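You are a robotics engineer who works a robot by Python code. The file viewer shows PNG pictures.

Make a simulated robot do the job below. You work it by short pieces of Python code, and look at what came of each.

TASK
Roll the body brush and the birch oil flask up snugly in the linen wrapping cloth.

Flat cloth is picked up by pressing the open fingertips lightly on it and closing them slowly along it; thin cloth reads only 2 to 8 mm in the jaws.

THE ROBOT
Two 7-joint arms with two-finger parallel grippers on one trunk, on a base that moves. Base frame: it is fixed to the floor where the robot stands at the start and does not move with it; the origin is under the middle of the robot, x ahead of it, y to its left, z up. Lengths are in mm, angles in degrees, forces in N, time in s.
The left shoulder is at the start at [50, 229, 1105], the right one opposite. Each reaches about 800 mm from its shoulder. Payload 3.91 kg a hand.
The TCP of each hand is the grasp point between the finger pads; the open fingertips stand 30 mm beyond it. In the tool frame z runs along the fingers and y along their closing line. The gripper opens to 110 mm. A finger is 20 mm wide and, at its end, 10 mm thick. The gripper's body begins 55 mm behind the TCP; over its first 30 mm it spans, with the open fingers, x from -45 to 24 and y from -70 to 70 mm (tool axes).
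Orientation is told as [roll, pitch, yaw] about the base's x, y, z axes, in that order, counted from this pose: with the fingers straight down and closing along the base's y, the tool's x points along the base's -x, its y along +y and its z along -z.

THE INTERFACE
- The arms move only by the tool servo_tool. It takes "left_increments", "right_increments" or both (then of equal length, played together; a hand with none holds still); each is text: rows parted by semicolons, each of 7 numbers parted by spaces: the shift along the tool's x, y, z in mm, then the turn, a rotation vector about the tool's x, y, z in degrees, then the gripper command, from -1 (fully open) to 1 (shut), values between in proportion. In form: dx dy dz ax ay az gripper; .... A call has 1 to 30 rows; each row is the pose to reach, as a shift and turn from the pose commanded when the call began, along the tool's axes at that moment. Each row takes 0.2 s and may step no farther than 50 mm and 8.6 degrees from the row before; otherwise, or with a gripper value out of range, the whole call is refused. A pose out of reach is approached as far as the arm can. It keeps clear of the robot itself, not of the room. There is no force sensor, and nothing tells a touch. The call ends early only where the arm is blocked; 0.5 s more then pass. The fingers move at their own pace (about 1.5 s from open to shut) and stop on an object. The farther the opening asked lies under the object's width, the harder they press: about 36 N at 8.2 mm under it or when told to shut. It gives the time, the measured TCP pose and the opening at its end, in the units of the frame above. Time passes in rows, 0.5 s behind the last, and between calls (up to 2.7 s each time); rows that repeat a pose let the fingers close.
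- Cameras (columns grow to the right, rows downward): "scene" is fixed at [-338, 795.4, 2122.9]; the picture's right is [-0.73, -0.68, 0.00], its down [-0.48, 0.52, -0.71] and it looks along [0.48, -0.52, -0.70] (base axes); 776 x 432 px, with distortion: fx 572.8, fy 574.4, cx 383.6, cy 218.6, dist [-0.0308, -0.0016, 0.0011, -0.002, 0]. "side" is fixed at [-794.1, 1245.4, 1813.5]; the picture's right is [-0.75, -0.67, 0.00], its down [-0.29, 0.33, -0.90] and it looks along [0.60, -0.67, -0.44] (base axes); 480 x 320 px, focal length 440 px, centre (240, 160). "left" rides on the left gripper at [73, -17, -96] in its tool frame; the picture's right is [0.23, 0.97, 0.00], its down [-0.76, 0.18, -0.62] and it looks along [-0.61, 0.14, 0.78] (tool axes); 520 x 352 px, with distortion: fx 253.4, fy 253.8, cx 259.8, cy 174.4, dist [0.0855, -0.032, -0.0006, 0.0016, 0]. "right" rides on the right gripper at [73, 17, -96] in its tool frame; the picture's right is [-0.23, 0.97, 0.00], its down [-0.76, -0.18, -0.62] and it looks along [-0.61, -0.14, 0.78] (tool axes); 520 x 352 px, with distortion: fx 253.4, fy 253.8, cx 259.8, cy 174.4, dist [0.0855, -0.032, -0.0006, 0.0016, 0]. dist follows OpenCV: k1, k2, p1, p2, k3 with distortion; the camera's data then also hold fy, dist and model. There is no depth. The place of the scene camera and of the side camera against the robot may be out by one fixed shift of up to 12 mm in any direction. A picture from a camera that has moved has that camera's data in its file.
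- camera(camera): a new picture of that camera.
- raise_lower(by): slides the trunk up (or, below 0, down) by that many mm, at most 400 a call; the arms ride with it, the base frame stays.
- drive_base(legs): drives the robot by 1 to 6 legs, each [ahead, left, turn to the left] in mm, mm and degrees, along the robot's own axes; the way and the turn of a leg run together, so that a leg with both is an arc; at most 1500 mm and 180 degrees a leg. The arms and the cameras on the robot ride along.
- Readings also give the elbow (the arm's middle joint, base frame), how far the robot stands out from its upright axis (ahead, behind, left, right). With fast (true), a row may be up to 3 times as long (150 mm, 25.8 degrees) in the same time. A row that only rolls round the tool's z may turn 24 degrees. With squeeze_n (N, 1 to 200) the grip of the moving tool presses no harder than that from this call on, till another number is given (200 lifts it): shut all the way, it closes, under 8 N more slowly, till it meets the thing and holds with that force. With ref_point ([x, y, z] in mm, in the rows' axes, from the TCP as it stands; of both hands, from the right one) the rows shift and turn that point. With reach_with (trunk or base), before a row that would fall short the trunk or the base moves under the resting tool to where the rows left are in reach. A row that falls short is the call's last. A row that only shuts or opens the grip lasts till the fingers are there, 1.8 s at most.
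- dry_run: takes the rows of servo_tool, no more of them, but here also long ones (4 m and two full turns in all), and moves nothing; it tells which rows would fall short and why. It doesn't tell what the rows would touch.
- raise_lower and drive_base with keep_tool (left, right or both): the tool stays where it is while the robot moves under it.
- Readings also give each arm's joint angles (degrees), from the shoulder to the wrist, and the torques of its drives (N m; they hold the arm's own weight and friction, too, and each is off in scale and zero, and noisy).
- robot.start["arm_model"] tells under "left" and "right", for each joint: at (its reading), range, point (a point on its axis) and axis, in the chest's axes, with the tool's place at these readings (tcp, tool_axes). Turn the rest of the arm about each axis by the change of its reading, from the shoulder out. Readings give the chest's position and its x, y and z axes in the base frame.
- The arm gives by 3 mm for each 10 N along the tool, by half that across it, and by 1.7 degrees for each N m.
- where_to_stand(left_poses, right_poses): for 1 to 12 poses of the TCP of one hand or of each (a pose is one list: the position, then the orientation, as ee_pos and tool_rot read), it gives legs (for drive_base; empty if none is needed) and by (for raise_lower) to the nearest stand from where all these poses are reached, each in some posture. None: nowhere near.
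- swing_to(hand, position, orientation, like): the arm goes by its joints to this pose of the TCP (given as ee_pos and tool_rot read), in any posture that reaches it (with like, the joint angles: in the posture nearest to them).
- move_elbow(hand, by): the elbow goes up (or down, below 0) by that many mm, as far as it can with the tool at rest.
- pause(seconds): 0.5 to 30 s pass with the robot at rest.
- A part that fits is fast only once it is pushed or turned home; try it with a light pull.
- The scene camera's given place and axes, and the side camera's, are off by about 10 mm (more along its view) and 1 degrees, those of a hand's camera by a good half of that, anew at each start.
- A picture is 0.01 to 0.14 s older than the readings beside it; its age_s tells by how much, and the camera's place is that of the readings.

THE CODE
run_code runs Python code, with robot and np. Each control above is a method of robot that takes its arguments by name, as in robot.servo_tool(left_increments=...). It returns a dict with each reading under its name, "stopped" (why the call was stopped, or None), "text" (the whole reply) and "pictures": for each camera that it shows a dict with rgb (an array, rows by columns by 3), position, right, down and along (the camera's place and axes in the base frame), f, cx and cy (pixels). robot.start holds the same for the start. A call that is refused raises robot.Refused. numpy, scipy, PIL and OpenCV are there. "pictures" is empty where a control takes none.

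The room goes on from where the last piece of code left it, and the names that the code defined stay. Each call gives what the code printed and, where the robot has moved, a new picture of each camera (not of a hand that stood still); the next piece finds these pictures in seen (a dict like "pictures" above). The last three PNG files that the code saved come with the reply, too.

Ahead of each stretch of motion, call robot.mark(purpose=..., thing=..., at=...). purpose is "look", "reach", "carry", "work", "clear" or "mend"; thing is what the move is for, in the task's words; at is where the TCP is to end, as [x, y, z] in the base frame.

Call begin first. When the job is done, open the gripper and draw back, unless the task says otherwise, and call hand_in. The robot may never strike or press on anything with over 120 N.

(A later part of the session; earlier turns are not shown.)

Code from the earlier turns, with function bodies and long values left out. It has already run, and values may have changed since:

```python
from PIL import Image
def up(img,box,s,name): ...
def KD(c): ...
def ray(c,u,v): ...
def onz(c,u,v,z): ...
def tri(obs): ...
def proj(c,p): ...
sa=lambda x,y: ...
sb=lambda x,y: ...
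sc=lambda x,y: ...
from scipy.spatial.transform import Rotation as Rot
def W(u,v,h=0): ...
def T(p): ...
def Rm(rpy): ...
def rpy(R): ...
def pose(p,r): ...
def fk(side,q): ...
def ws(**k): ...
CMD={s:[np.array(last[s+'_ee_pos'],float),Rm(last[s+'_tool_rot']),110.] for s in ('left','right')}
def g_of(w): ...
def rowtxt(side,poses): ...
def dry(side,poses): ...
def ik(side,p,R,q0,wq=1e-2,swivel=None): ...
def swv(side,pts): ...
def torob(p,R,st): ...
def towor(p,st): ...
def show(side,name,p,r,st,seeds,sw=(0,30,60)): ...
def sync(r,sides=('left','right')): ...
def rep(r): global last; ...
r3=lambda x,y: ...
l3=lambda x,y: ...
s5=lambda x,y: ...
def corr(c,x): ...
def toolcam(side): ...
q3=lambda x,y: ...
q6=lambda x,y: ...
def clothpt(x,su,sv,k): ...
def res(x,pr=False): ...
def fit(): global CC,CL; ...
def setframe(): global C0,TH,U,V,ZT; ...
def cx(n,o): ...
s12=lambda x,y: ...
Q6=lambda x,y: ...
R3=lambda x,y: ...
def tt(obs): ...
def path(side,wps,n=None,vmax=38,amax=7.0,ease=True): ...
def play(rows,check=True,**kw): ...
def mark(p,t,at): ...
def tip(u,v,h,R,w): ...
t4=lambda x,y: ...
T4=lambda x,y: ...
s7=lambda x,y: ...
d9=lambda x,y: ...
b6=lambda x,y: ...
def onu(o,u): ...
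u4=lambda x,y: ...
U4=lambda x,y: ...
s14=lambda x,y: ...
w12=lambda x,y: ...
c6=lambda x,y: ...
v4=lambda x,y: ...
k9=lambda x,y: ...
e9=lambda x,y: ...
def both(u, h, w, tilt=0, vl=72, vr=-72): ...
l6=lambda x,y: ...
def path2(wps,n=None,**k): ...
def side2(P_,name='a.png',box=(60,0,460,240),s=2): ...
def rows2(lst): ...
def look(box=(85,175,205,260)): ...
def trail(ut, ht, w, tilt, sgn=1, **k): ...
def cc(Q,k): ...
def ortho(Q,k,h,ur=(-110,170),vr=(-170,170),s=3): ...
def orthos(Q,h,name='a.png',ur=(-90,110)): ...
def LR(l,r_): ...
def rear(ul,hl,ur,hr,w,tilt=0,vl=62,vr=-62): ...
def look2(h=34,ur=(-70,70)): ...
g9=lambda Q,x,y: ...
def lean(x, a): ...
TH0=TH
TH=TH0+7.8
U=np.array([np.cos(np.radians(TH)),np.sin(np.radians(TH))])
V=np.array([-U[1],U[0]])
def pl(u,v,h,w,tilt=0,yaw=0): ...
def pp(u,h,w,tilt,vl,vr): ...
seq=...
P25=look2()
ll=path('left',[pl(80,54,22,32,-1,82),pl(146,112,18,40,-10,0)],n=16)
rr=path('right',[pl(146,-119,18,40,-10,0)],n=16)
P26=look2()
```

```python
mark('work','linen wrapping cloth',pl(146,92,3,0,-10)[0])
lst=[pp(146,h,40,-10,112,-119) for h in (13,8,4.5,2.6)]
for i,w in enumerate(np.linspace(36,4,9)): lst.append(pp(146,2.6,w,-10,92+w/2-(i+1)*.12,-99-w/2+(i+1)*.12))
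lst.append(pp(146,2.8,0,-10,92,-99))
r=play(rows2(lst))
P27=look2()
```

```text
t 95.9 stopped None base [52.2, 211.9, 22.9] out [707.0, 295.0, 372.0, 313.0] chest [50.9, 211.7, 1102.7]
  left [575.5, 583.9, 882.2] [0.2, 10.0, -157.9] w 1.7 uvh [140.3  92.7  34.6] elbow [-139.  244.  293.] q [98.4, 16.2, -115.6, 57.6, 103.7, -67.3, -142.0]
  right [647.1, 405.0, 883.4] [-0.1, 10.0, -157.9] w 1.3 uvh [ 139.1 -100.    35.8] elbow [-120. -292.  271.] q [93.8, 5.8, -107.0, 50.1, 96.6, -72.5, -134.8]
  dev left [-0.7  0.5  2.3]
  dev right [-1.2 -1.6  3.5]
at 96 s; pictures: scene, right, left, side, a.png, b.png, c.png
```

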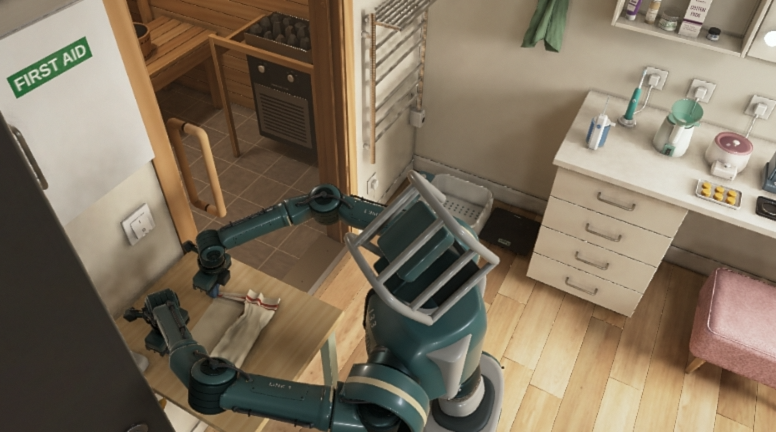

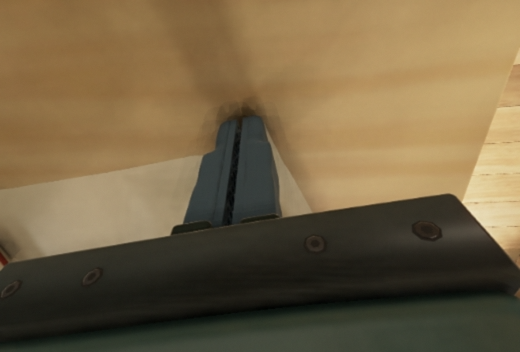

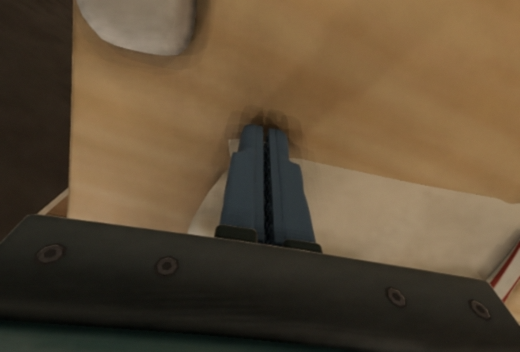

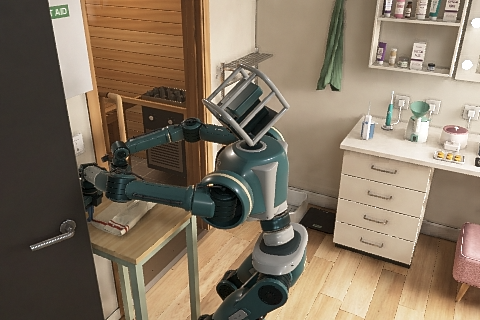

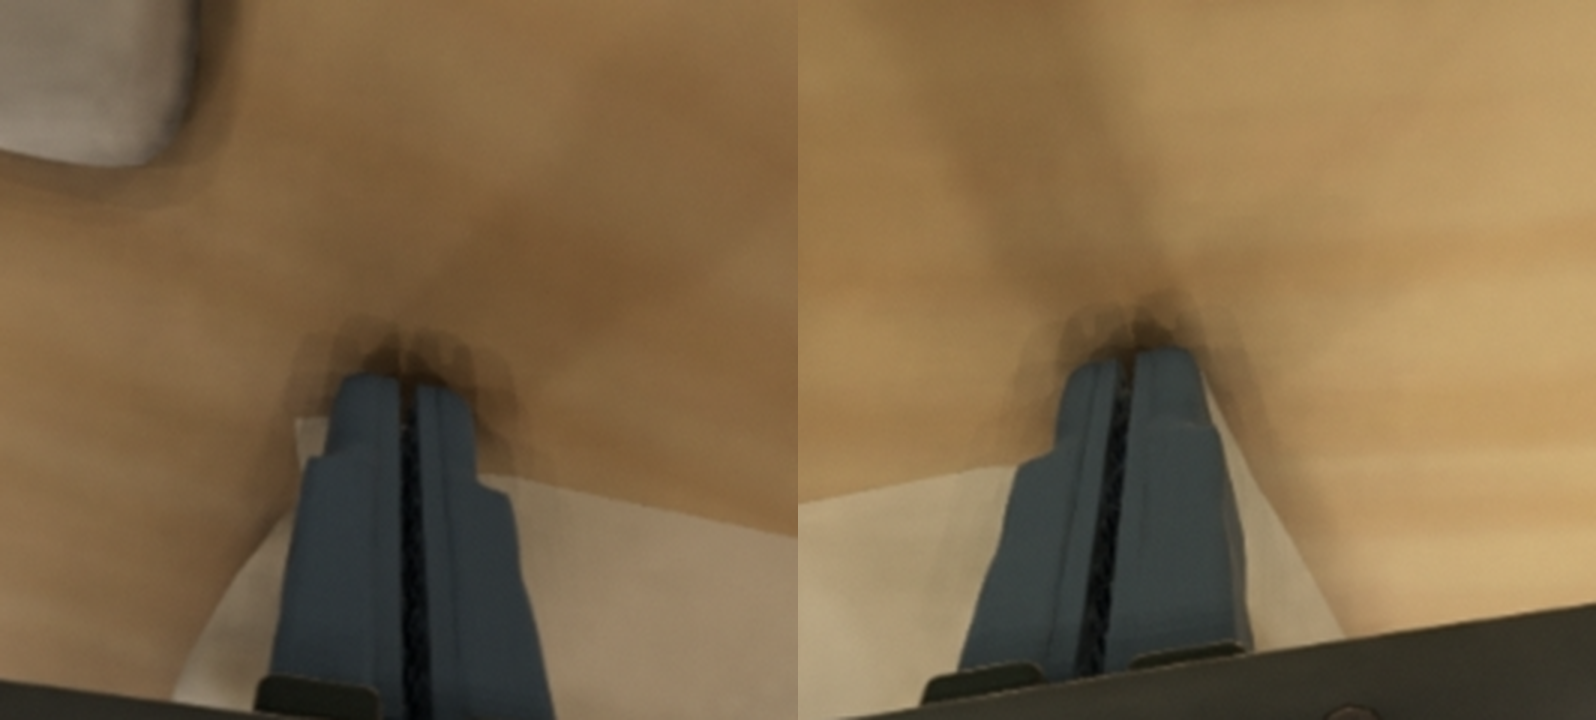

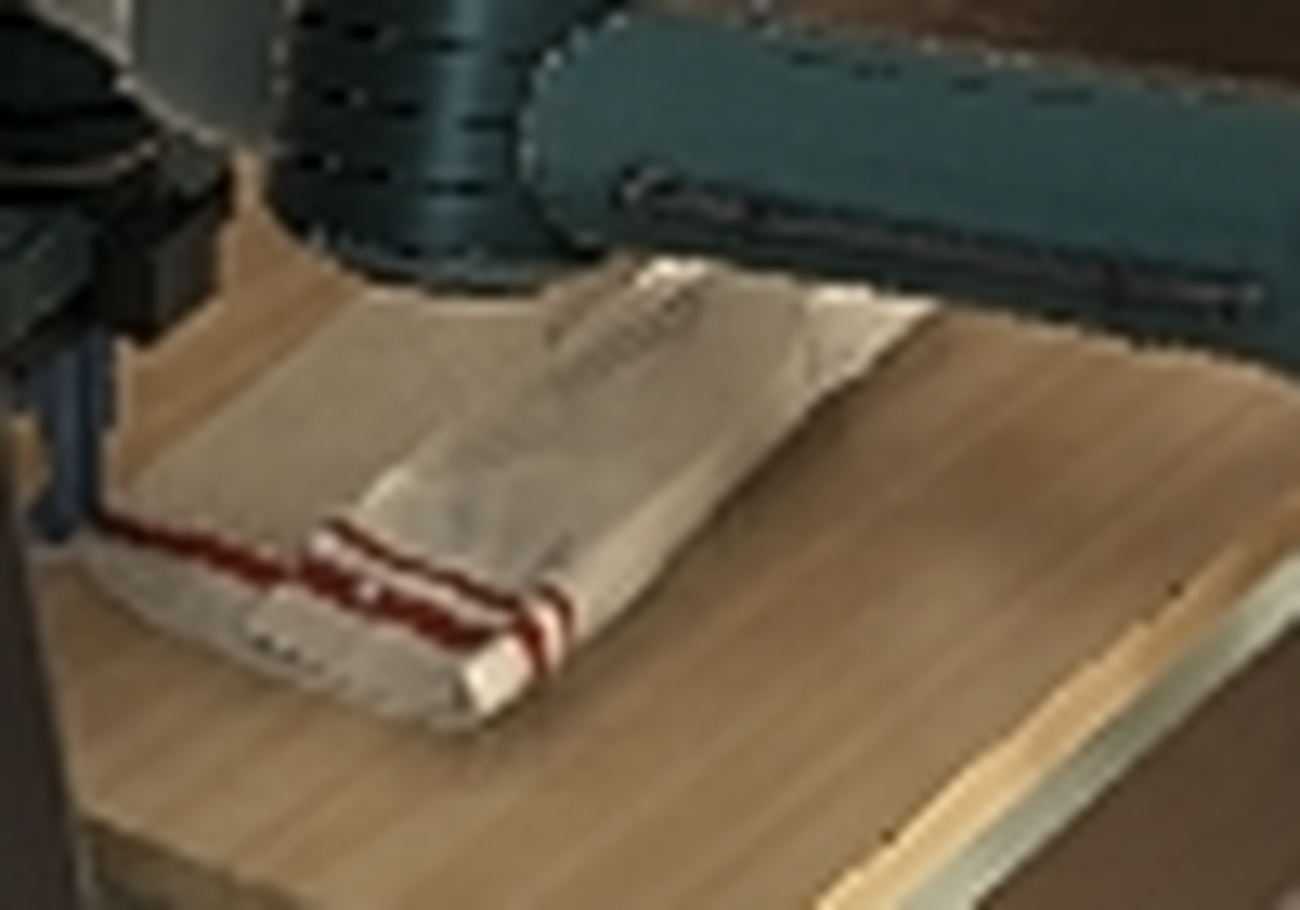

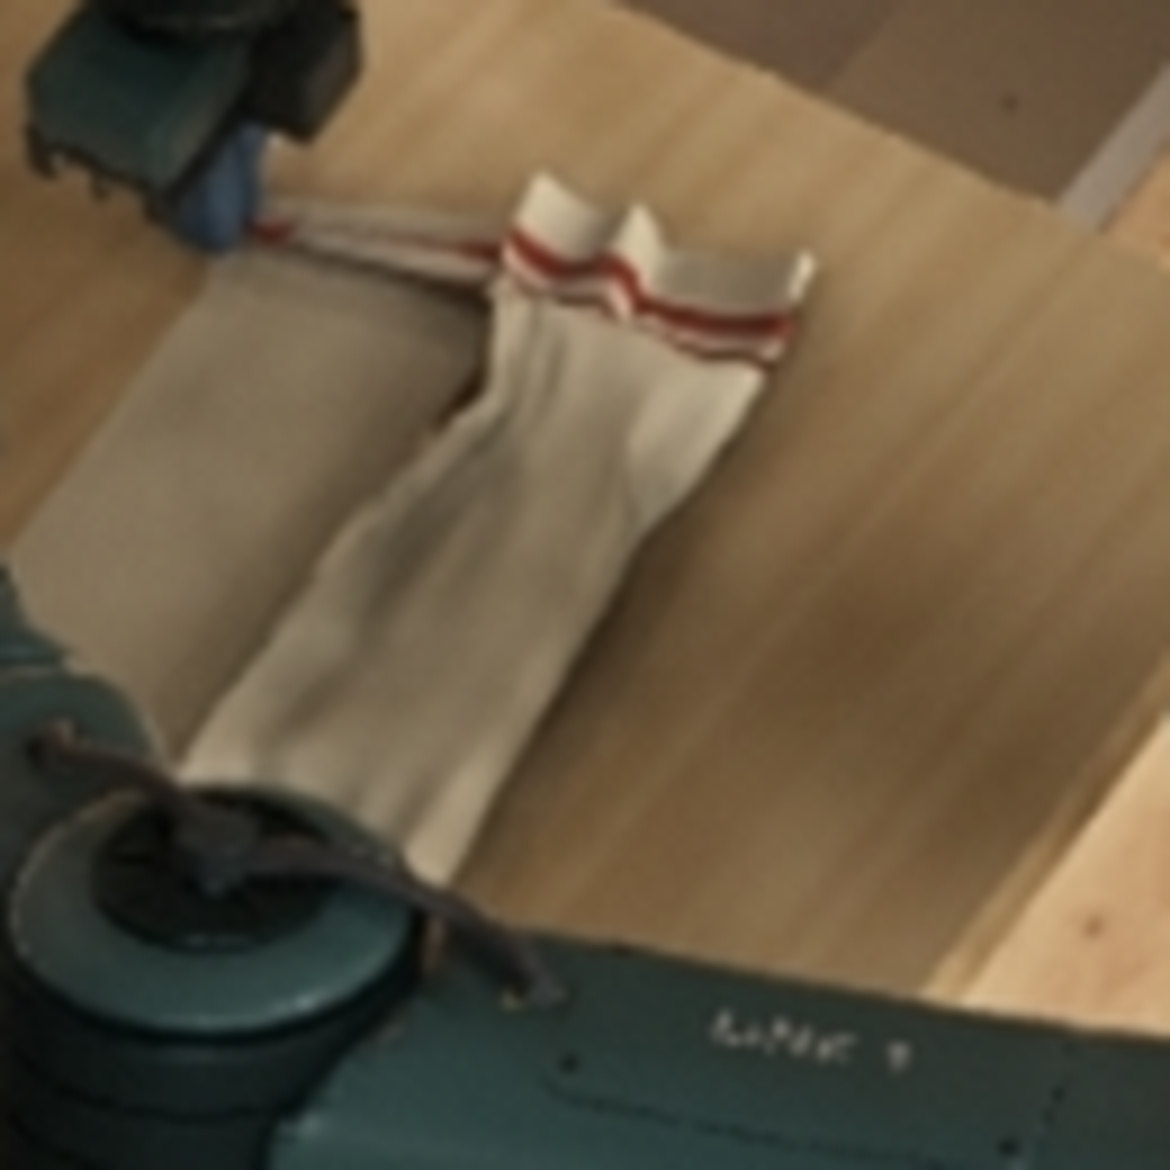

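```python
def pc(u,h,w,tilt,vl=92,vr=-99):   # pose by the fingertips' lower corner, where the cloth leaves the jaws
    t=np.radians(tilt); return pp(u+10*np.cos(t),h-10*np.sin(t),w,tilt,vl,vr)
mark('work','linen wrapping cloth',pc(38,92,0,-36)['left'][0])
r=play(path2([pc(132,18,0,-12),pc(122,42,0,-16),pc(102,68,0,-22),pc(72,87,0,-29),pc(38,92,0,-36)],n=11))
P28=look2()
```

```text
t 98.7 stopped None base [52.2, 211.9, 22.9] out [539.0, 295.0, 464.0, 393.0] chest [51.6, 212.4, 1106.1]
  left [470.9, 539.1, 970.5] [-0.3, 36.0, -158.0] w 1.7 uvh [ 26.5  90.7 122.9] elbow [-208.  345.  383.] q [120.0, 35.2, -122.1, 114.5, 68.6, -60.1, -94.5]
  right [544.4, 363.3, 969.2] [0.0, 35.7, -157.7] w 1.3 uvh [ 28.2 -99.8 121.6] elbow [-157. -379.  363.] q [112.8, 22.3, -112.5, 107.4, 69.1, -68.8, -87.8]
  dev left [-1.3 -1.9  0.8]
  dev right [ 0.1 -0.9 -0.5]
at 99 s; pictures: scene, right, left, side, a.png, b.png, c.png
```

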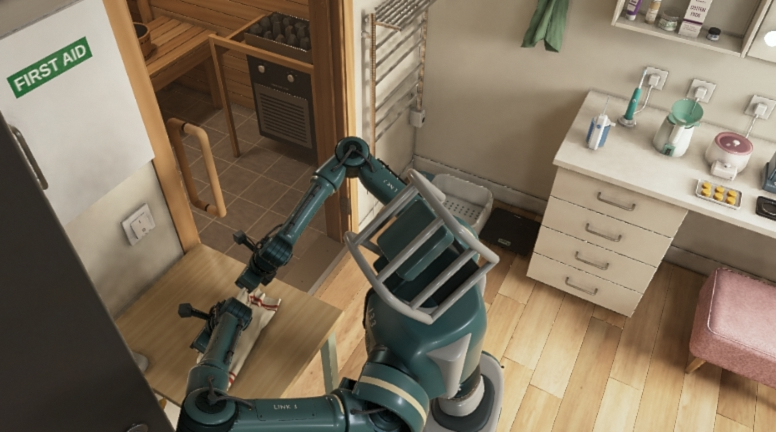

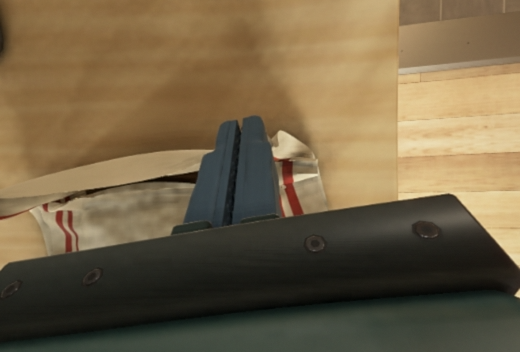

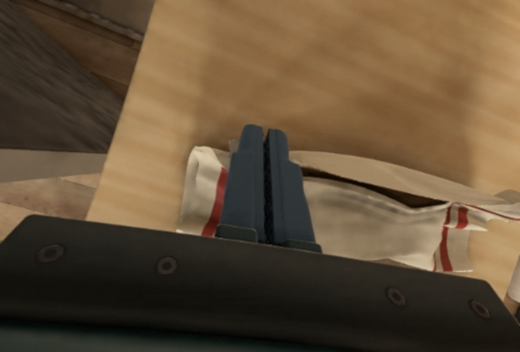

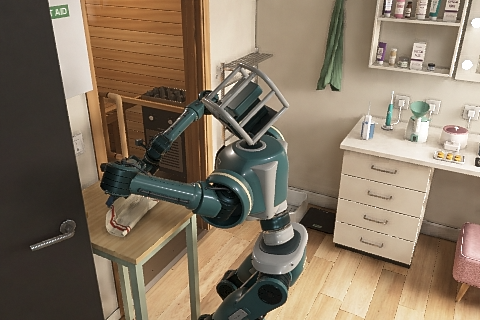

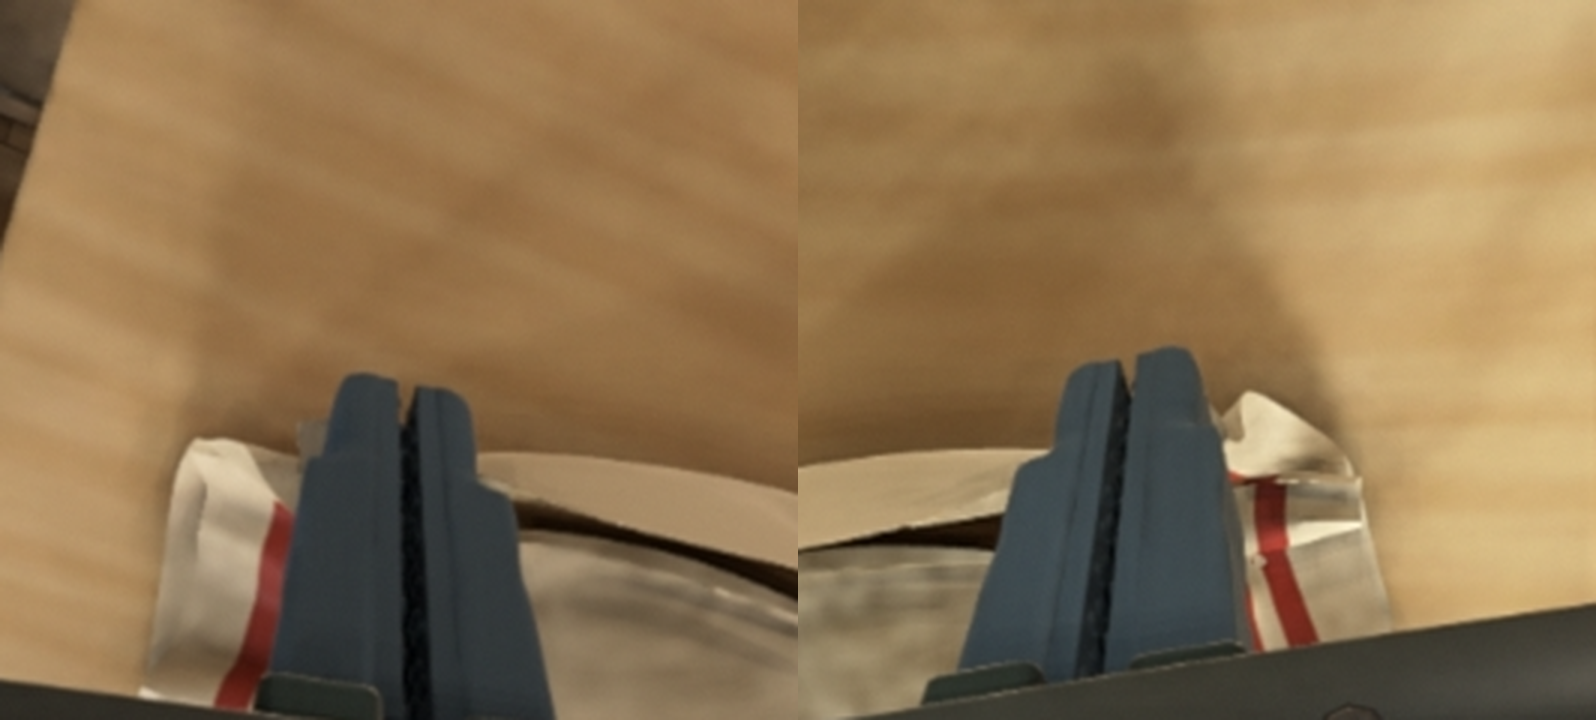

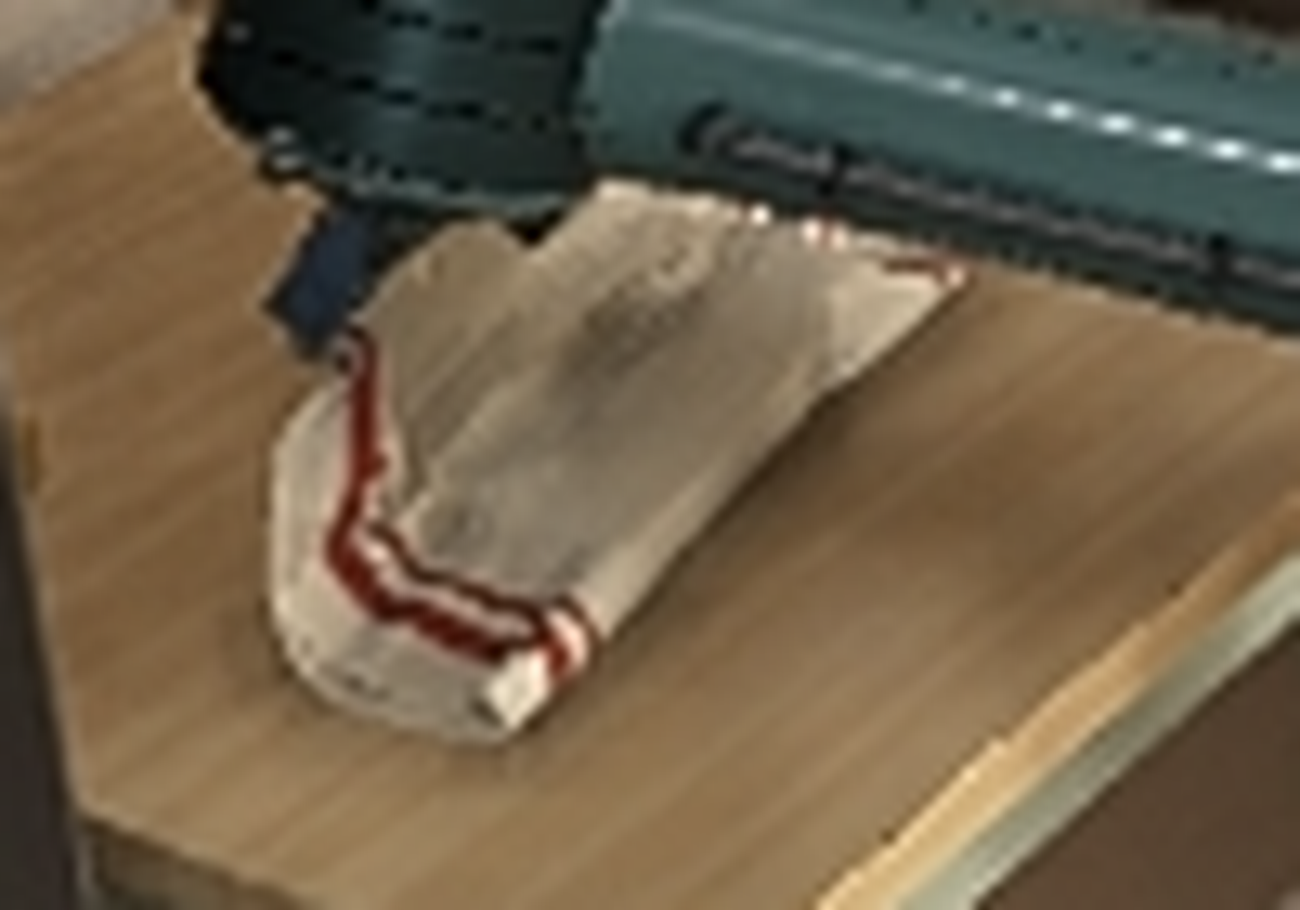

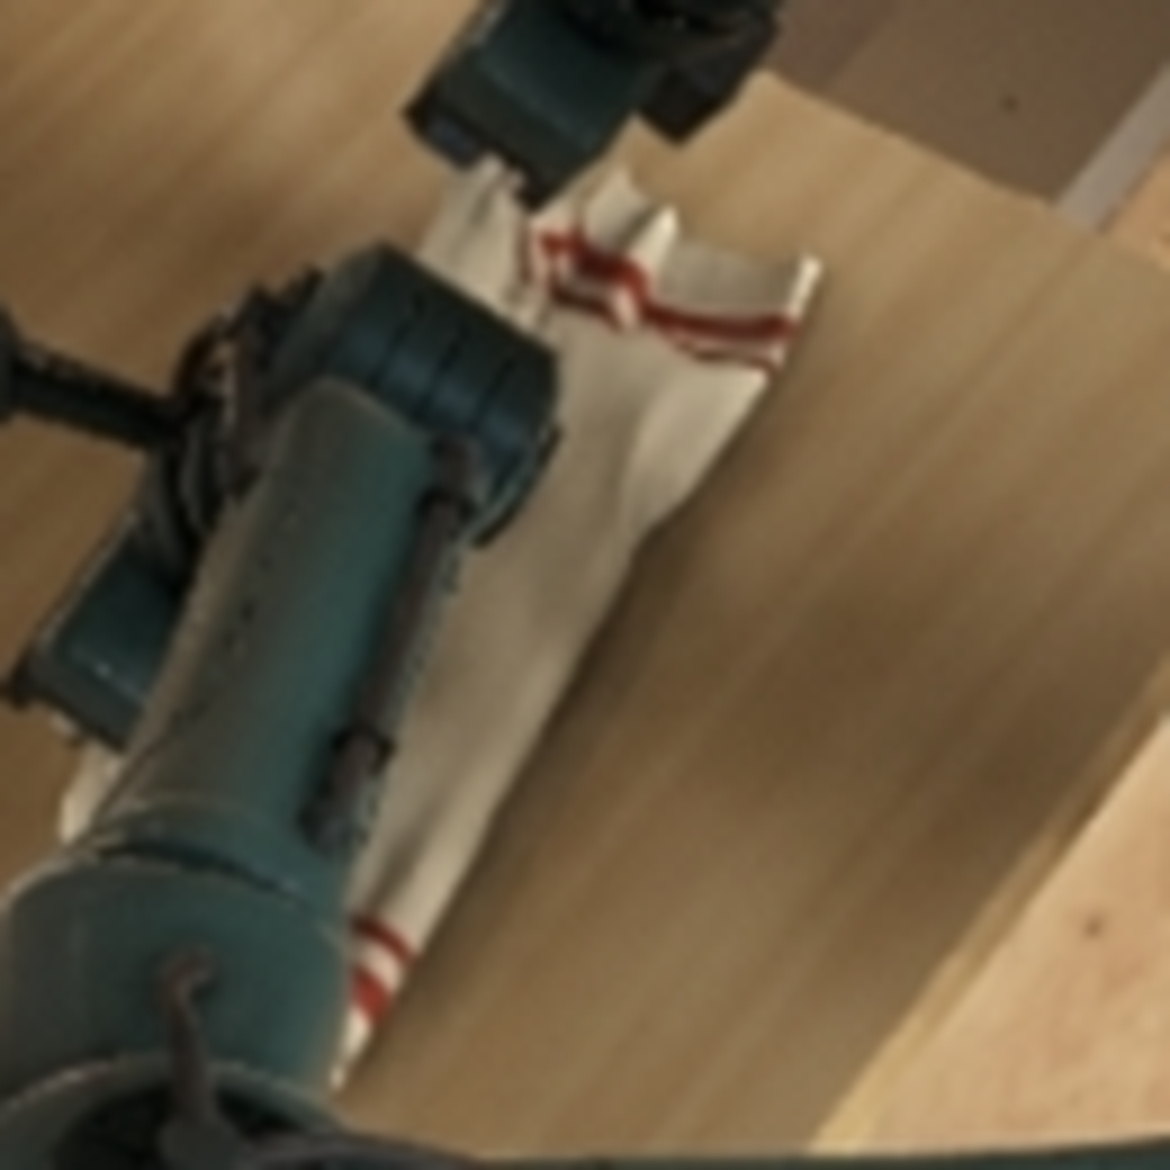

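```python
mark('work','linen wrapping cloth',pc(-34,38,0,-56)['left'][0])
r=play(path2([pc(8,88,0,-43,92.5,-99.5),pc(-17,70,0,-50,93,-100),pc(-34,38,0,-56,93,-100)],n=10))
def look3():
    Q={k:robot.camera(camera=k)['pictures'][k] for k in('left','right','side','scene')}
    side2(Q,box=(40,0,440,240),s=2); up(Q['side']['rgb'],(85,180,185,250),13,'b.png'); up(Q['scene']['rgb'],(180,275,310,405),9,'c.png'); return Q
P29=look3()
```

```text
t 101.4 stopped None base [52.2, 211.9, 22.9] out [464.0, 295.0, 479.0, 363.0] chest [51.7, 212.4, 1106.6]
  left [396.1, 510.4, 911.0] [0.0, 55.8, -157.7] w 1.7 uvh [-53.6  92.4  63.4] elbow [-192.  358.  311.] q [104.6, 38.1, -127.0, 137.7, 20.8, -81.2, -63.1]
  right [469.4, 331.7, 908.6] [-0.4, 56.0, -158.0] w 1.3 uvh [ -53.1 -100.8   61. ] elbow [-136. -341.  332.] q [105.9, 15.0, -123.9, 128.9, 33.2, -87.8, -51.3]
  dev left [-0.  -0.7  0.3]
  dev right [ 0.4 -0.7 -2.1]
at 101 s; pictures: scene, right, left, side, a.png, b.png, c.png
```

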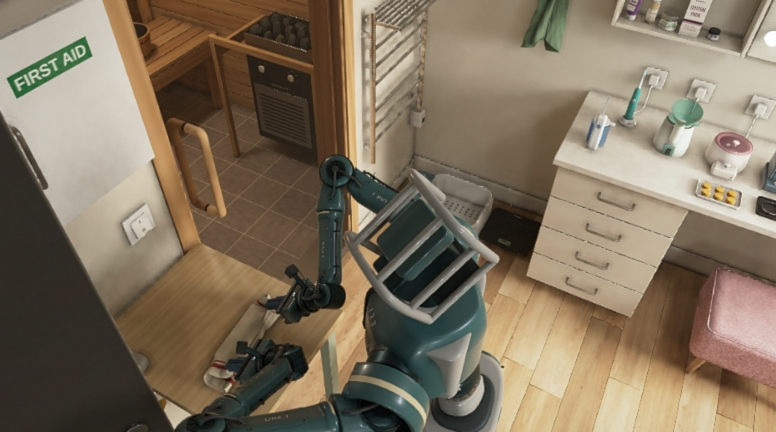

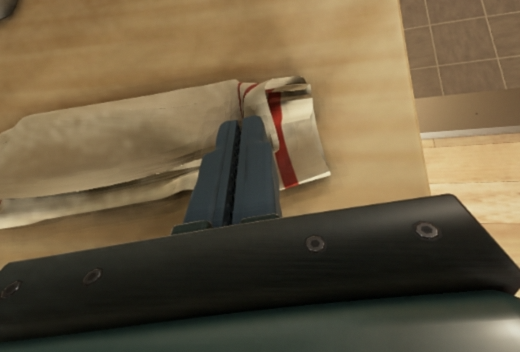

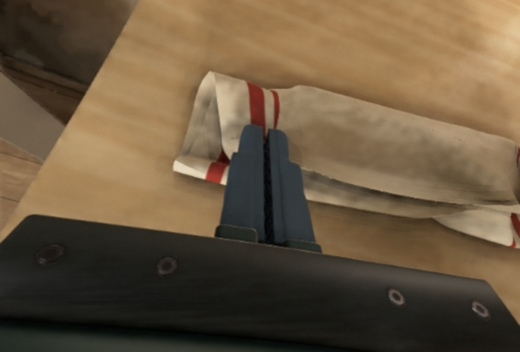

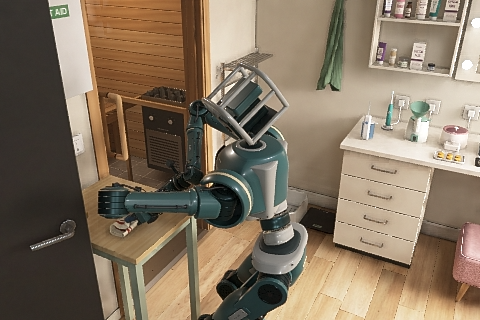

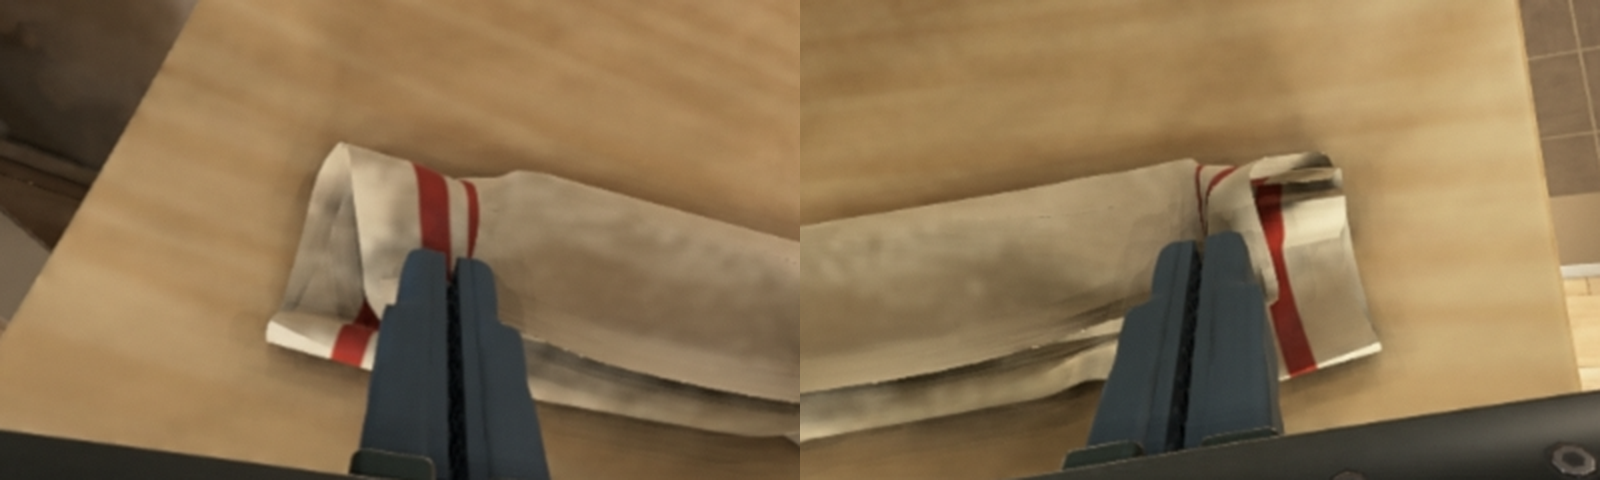

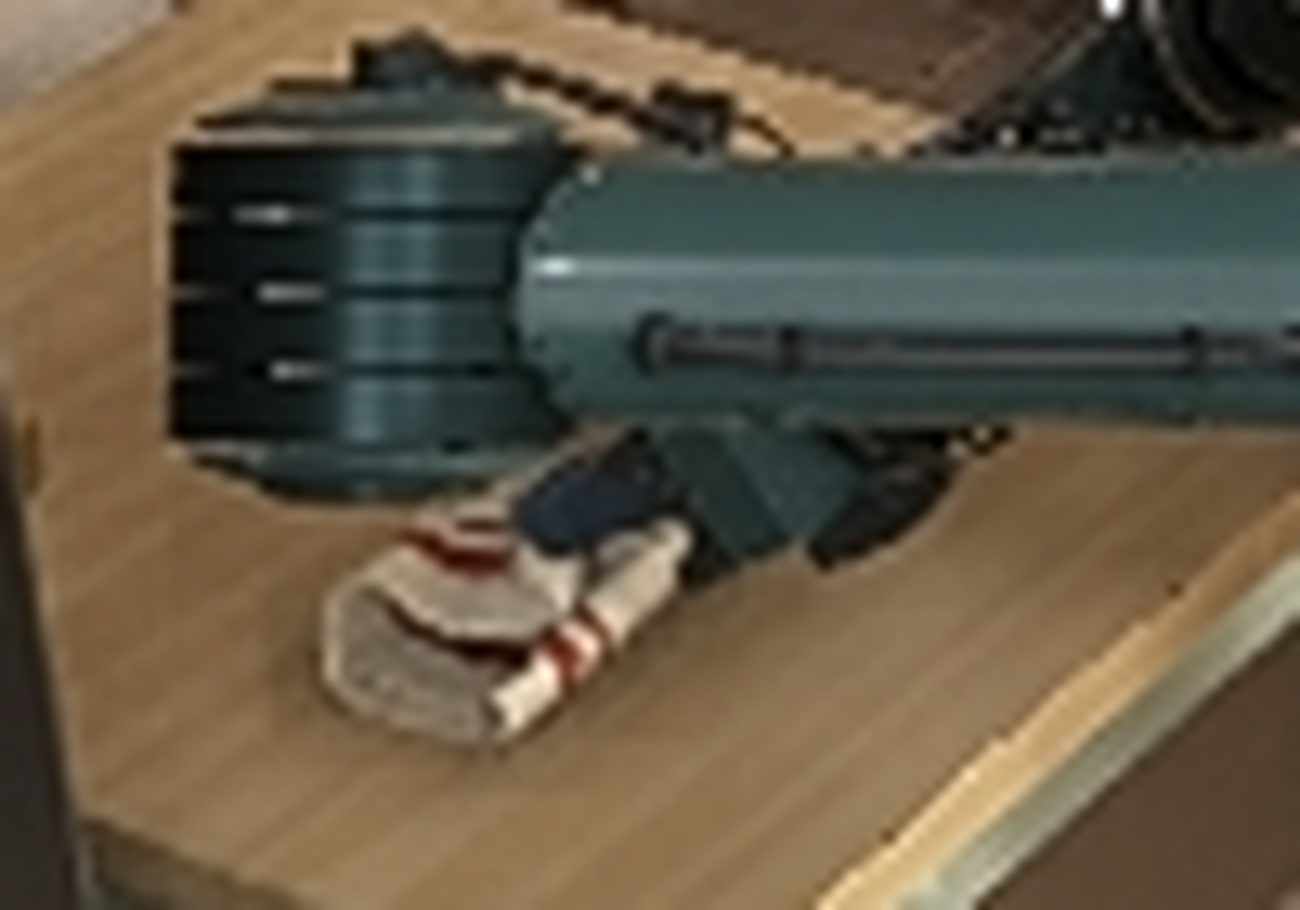

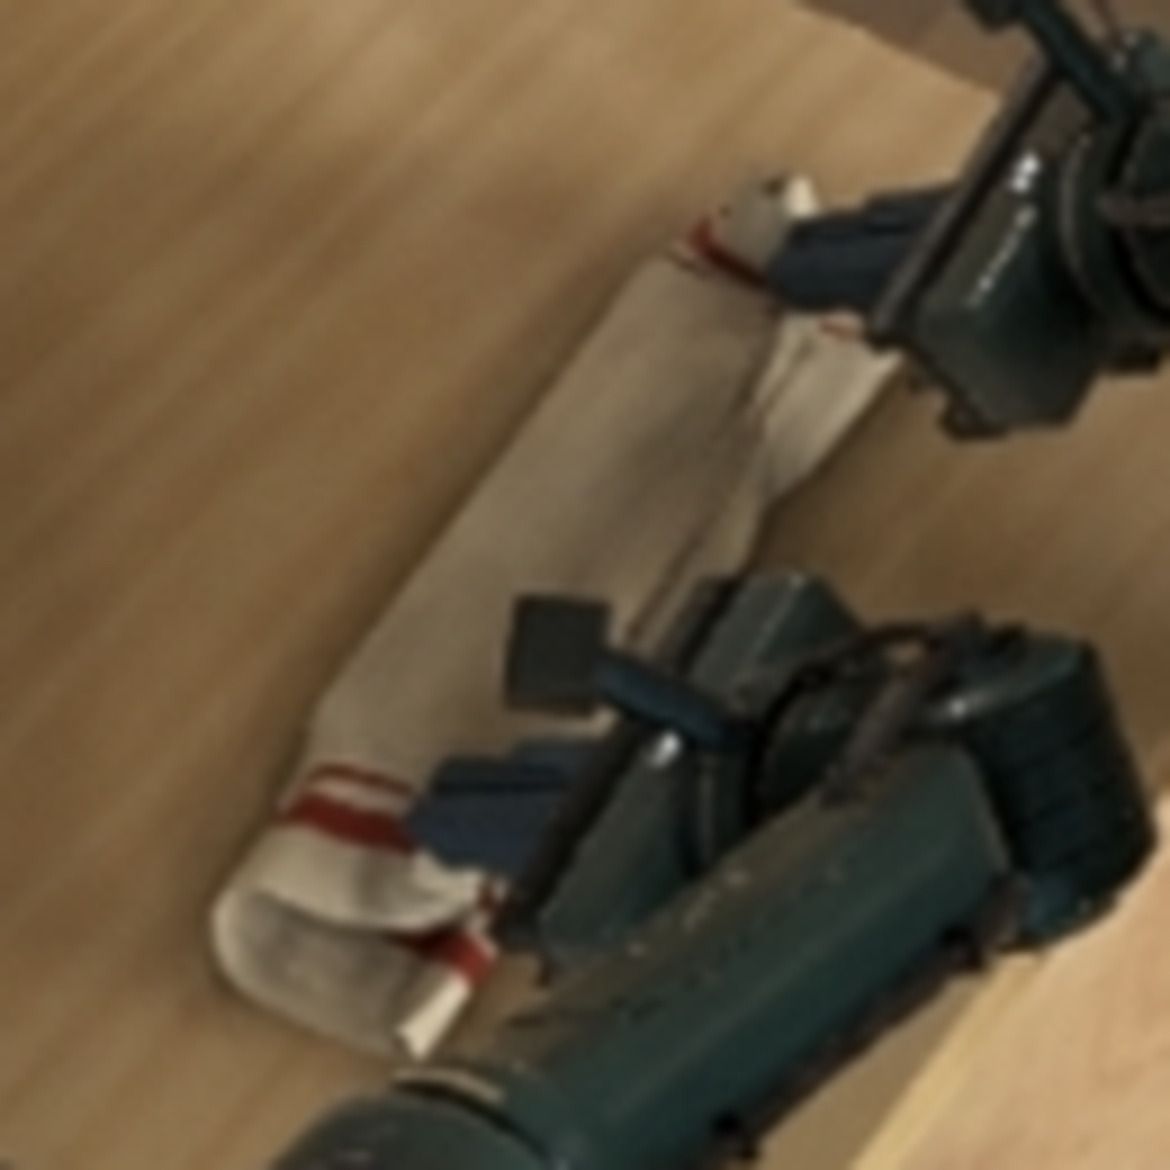

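```python
a=ortho(P29,'left',33,(-70,70),(-170,170),4); b=ortho(P29,'right',33,(-70,70),(-170,170),4)
Image.fromarray(np.vstack([a,b])).save('a.png')
Image.fromarray(ortho(P29,'scene',33,(-80,70),(-170,170),4)).save('b.png')
for k in('left','right'): print(T(cc(P29,k)['position']))
```

```text
[-88.4 110.1 174.2]
[ -96.  -124.5  169.1]
at 101 s; pictures: a.png, b.png
```

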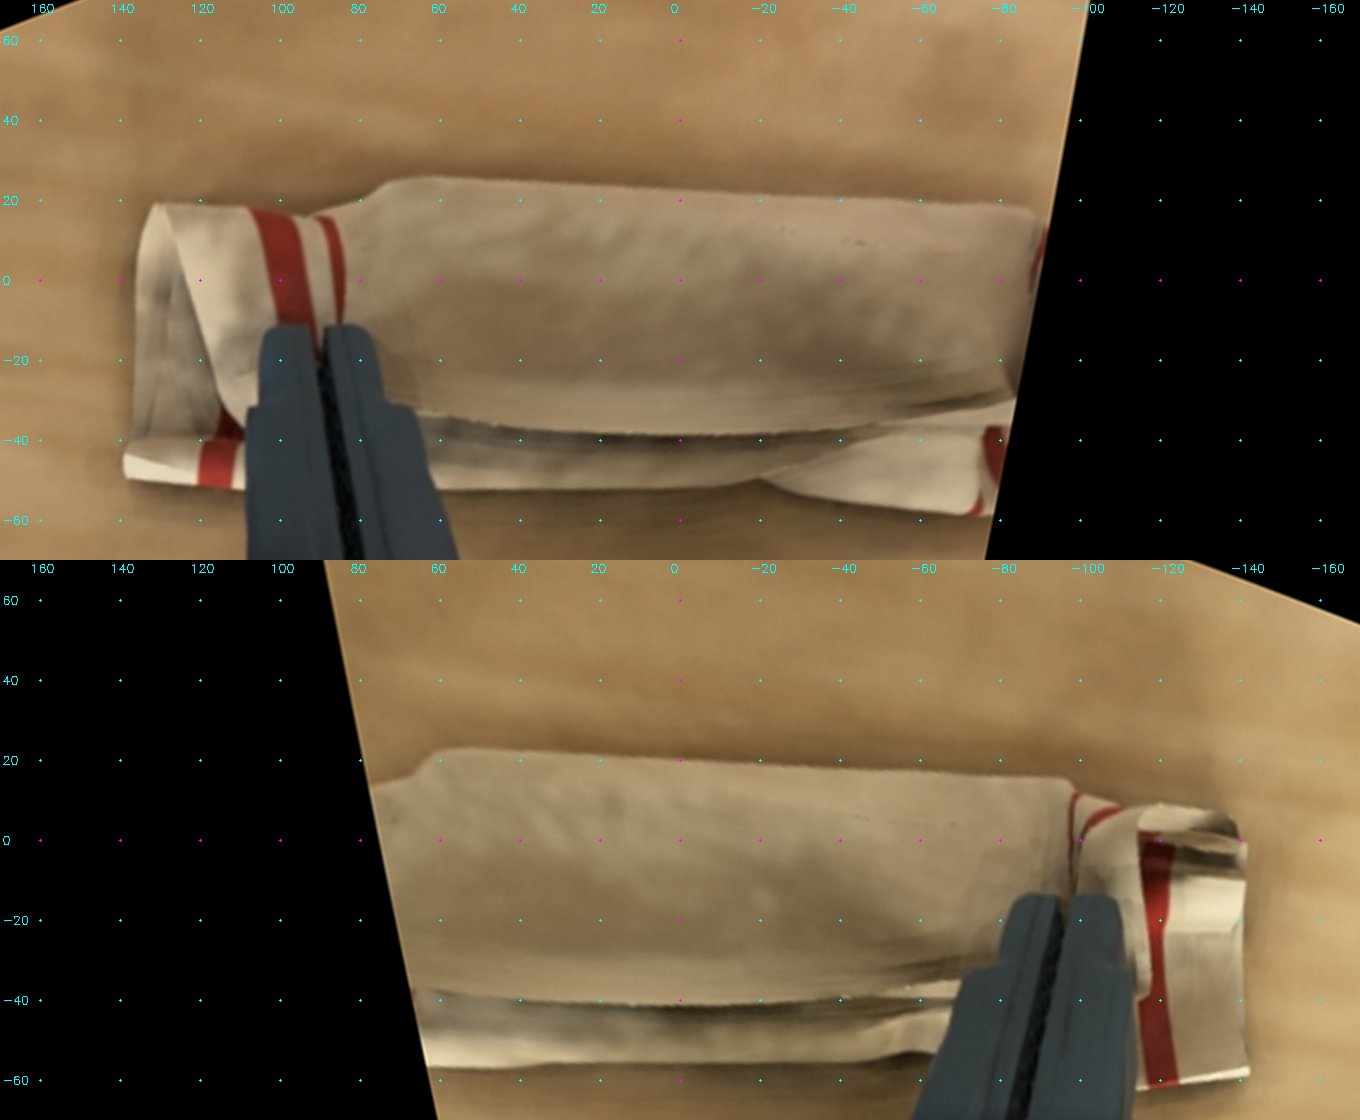

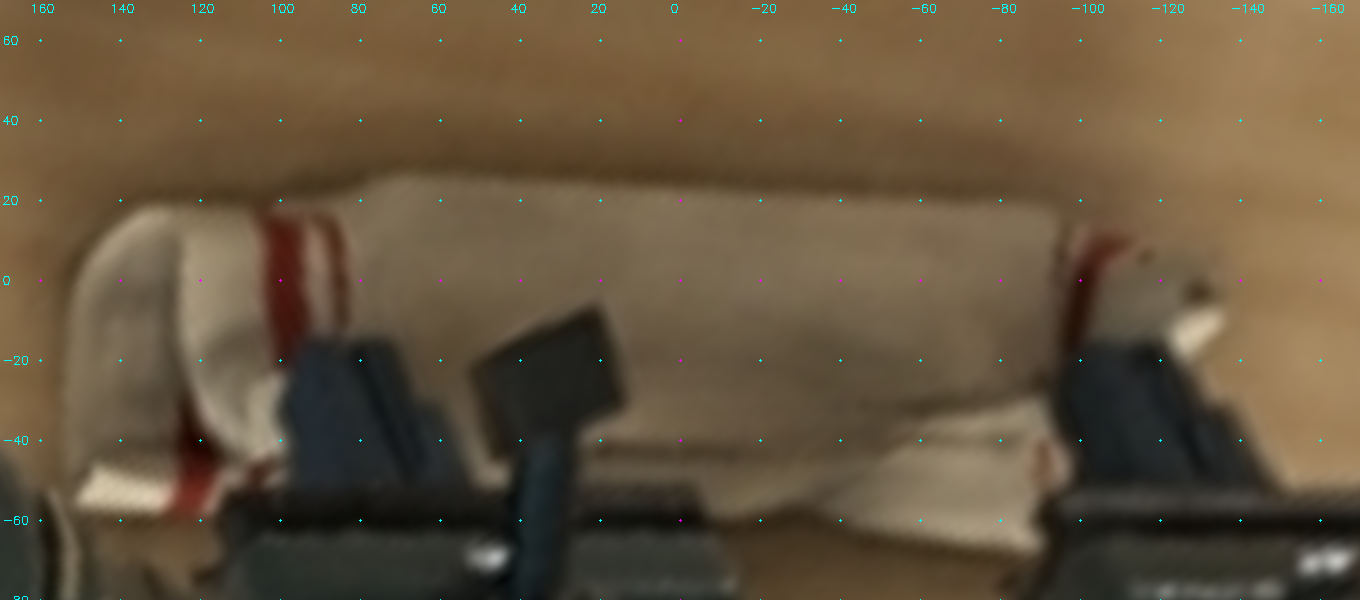

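```python
mark('work','linen wrapping cloth',pc(-45,13,0,-56)['left'][0])
r=play(path2([pc(-41,28,0,-56,92.5,-99.5),pc(-45,13,0,-56,91.5,-98)],n=7))
P30=look3()
a=ortho(P30,'left',28,(-80,60),(-170,170),4); b=ortho(P30,'right',28,(-80,60),(-170,170),4)
Image.fromarray(np.vstack([a,b])).save('b.png')
```

```text
t 103.4 stopped None base [52.2, 211.9, 22.9] out [454.0, 295.0, 479.0, 354.0] chest [51.5, 212.6, 1102.3]
  left [388.0, 505.2, 886.0] [0.3, 55.9, -157.7] w 1.7 uvh [-63.   90.6  38.4] elbow [-189.  357.  277.] q [98.0, 38.2, -126.1, 137.5, 15.4, -84.3, -63.0]
  right [457.5, 329.6, 884.7] [-0.3, 56.0, -158.0] w 1.3 uvh [-65.  -98.2  37.1] elbow [-128. -329.  310.] q [102.6, 12.9, -125.7, 129.0, 30.5, -90.2, -48.5]
  dev left [ 1.5 -0.4  0.3]
  dev right [-0.5 -0.5 -1. ]
at 103 s; pictures: scene, right, left, side, a.png, c.png, b.png
```

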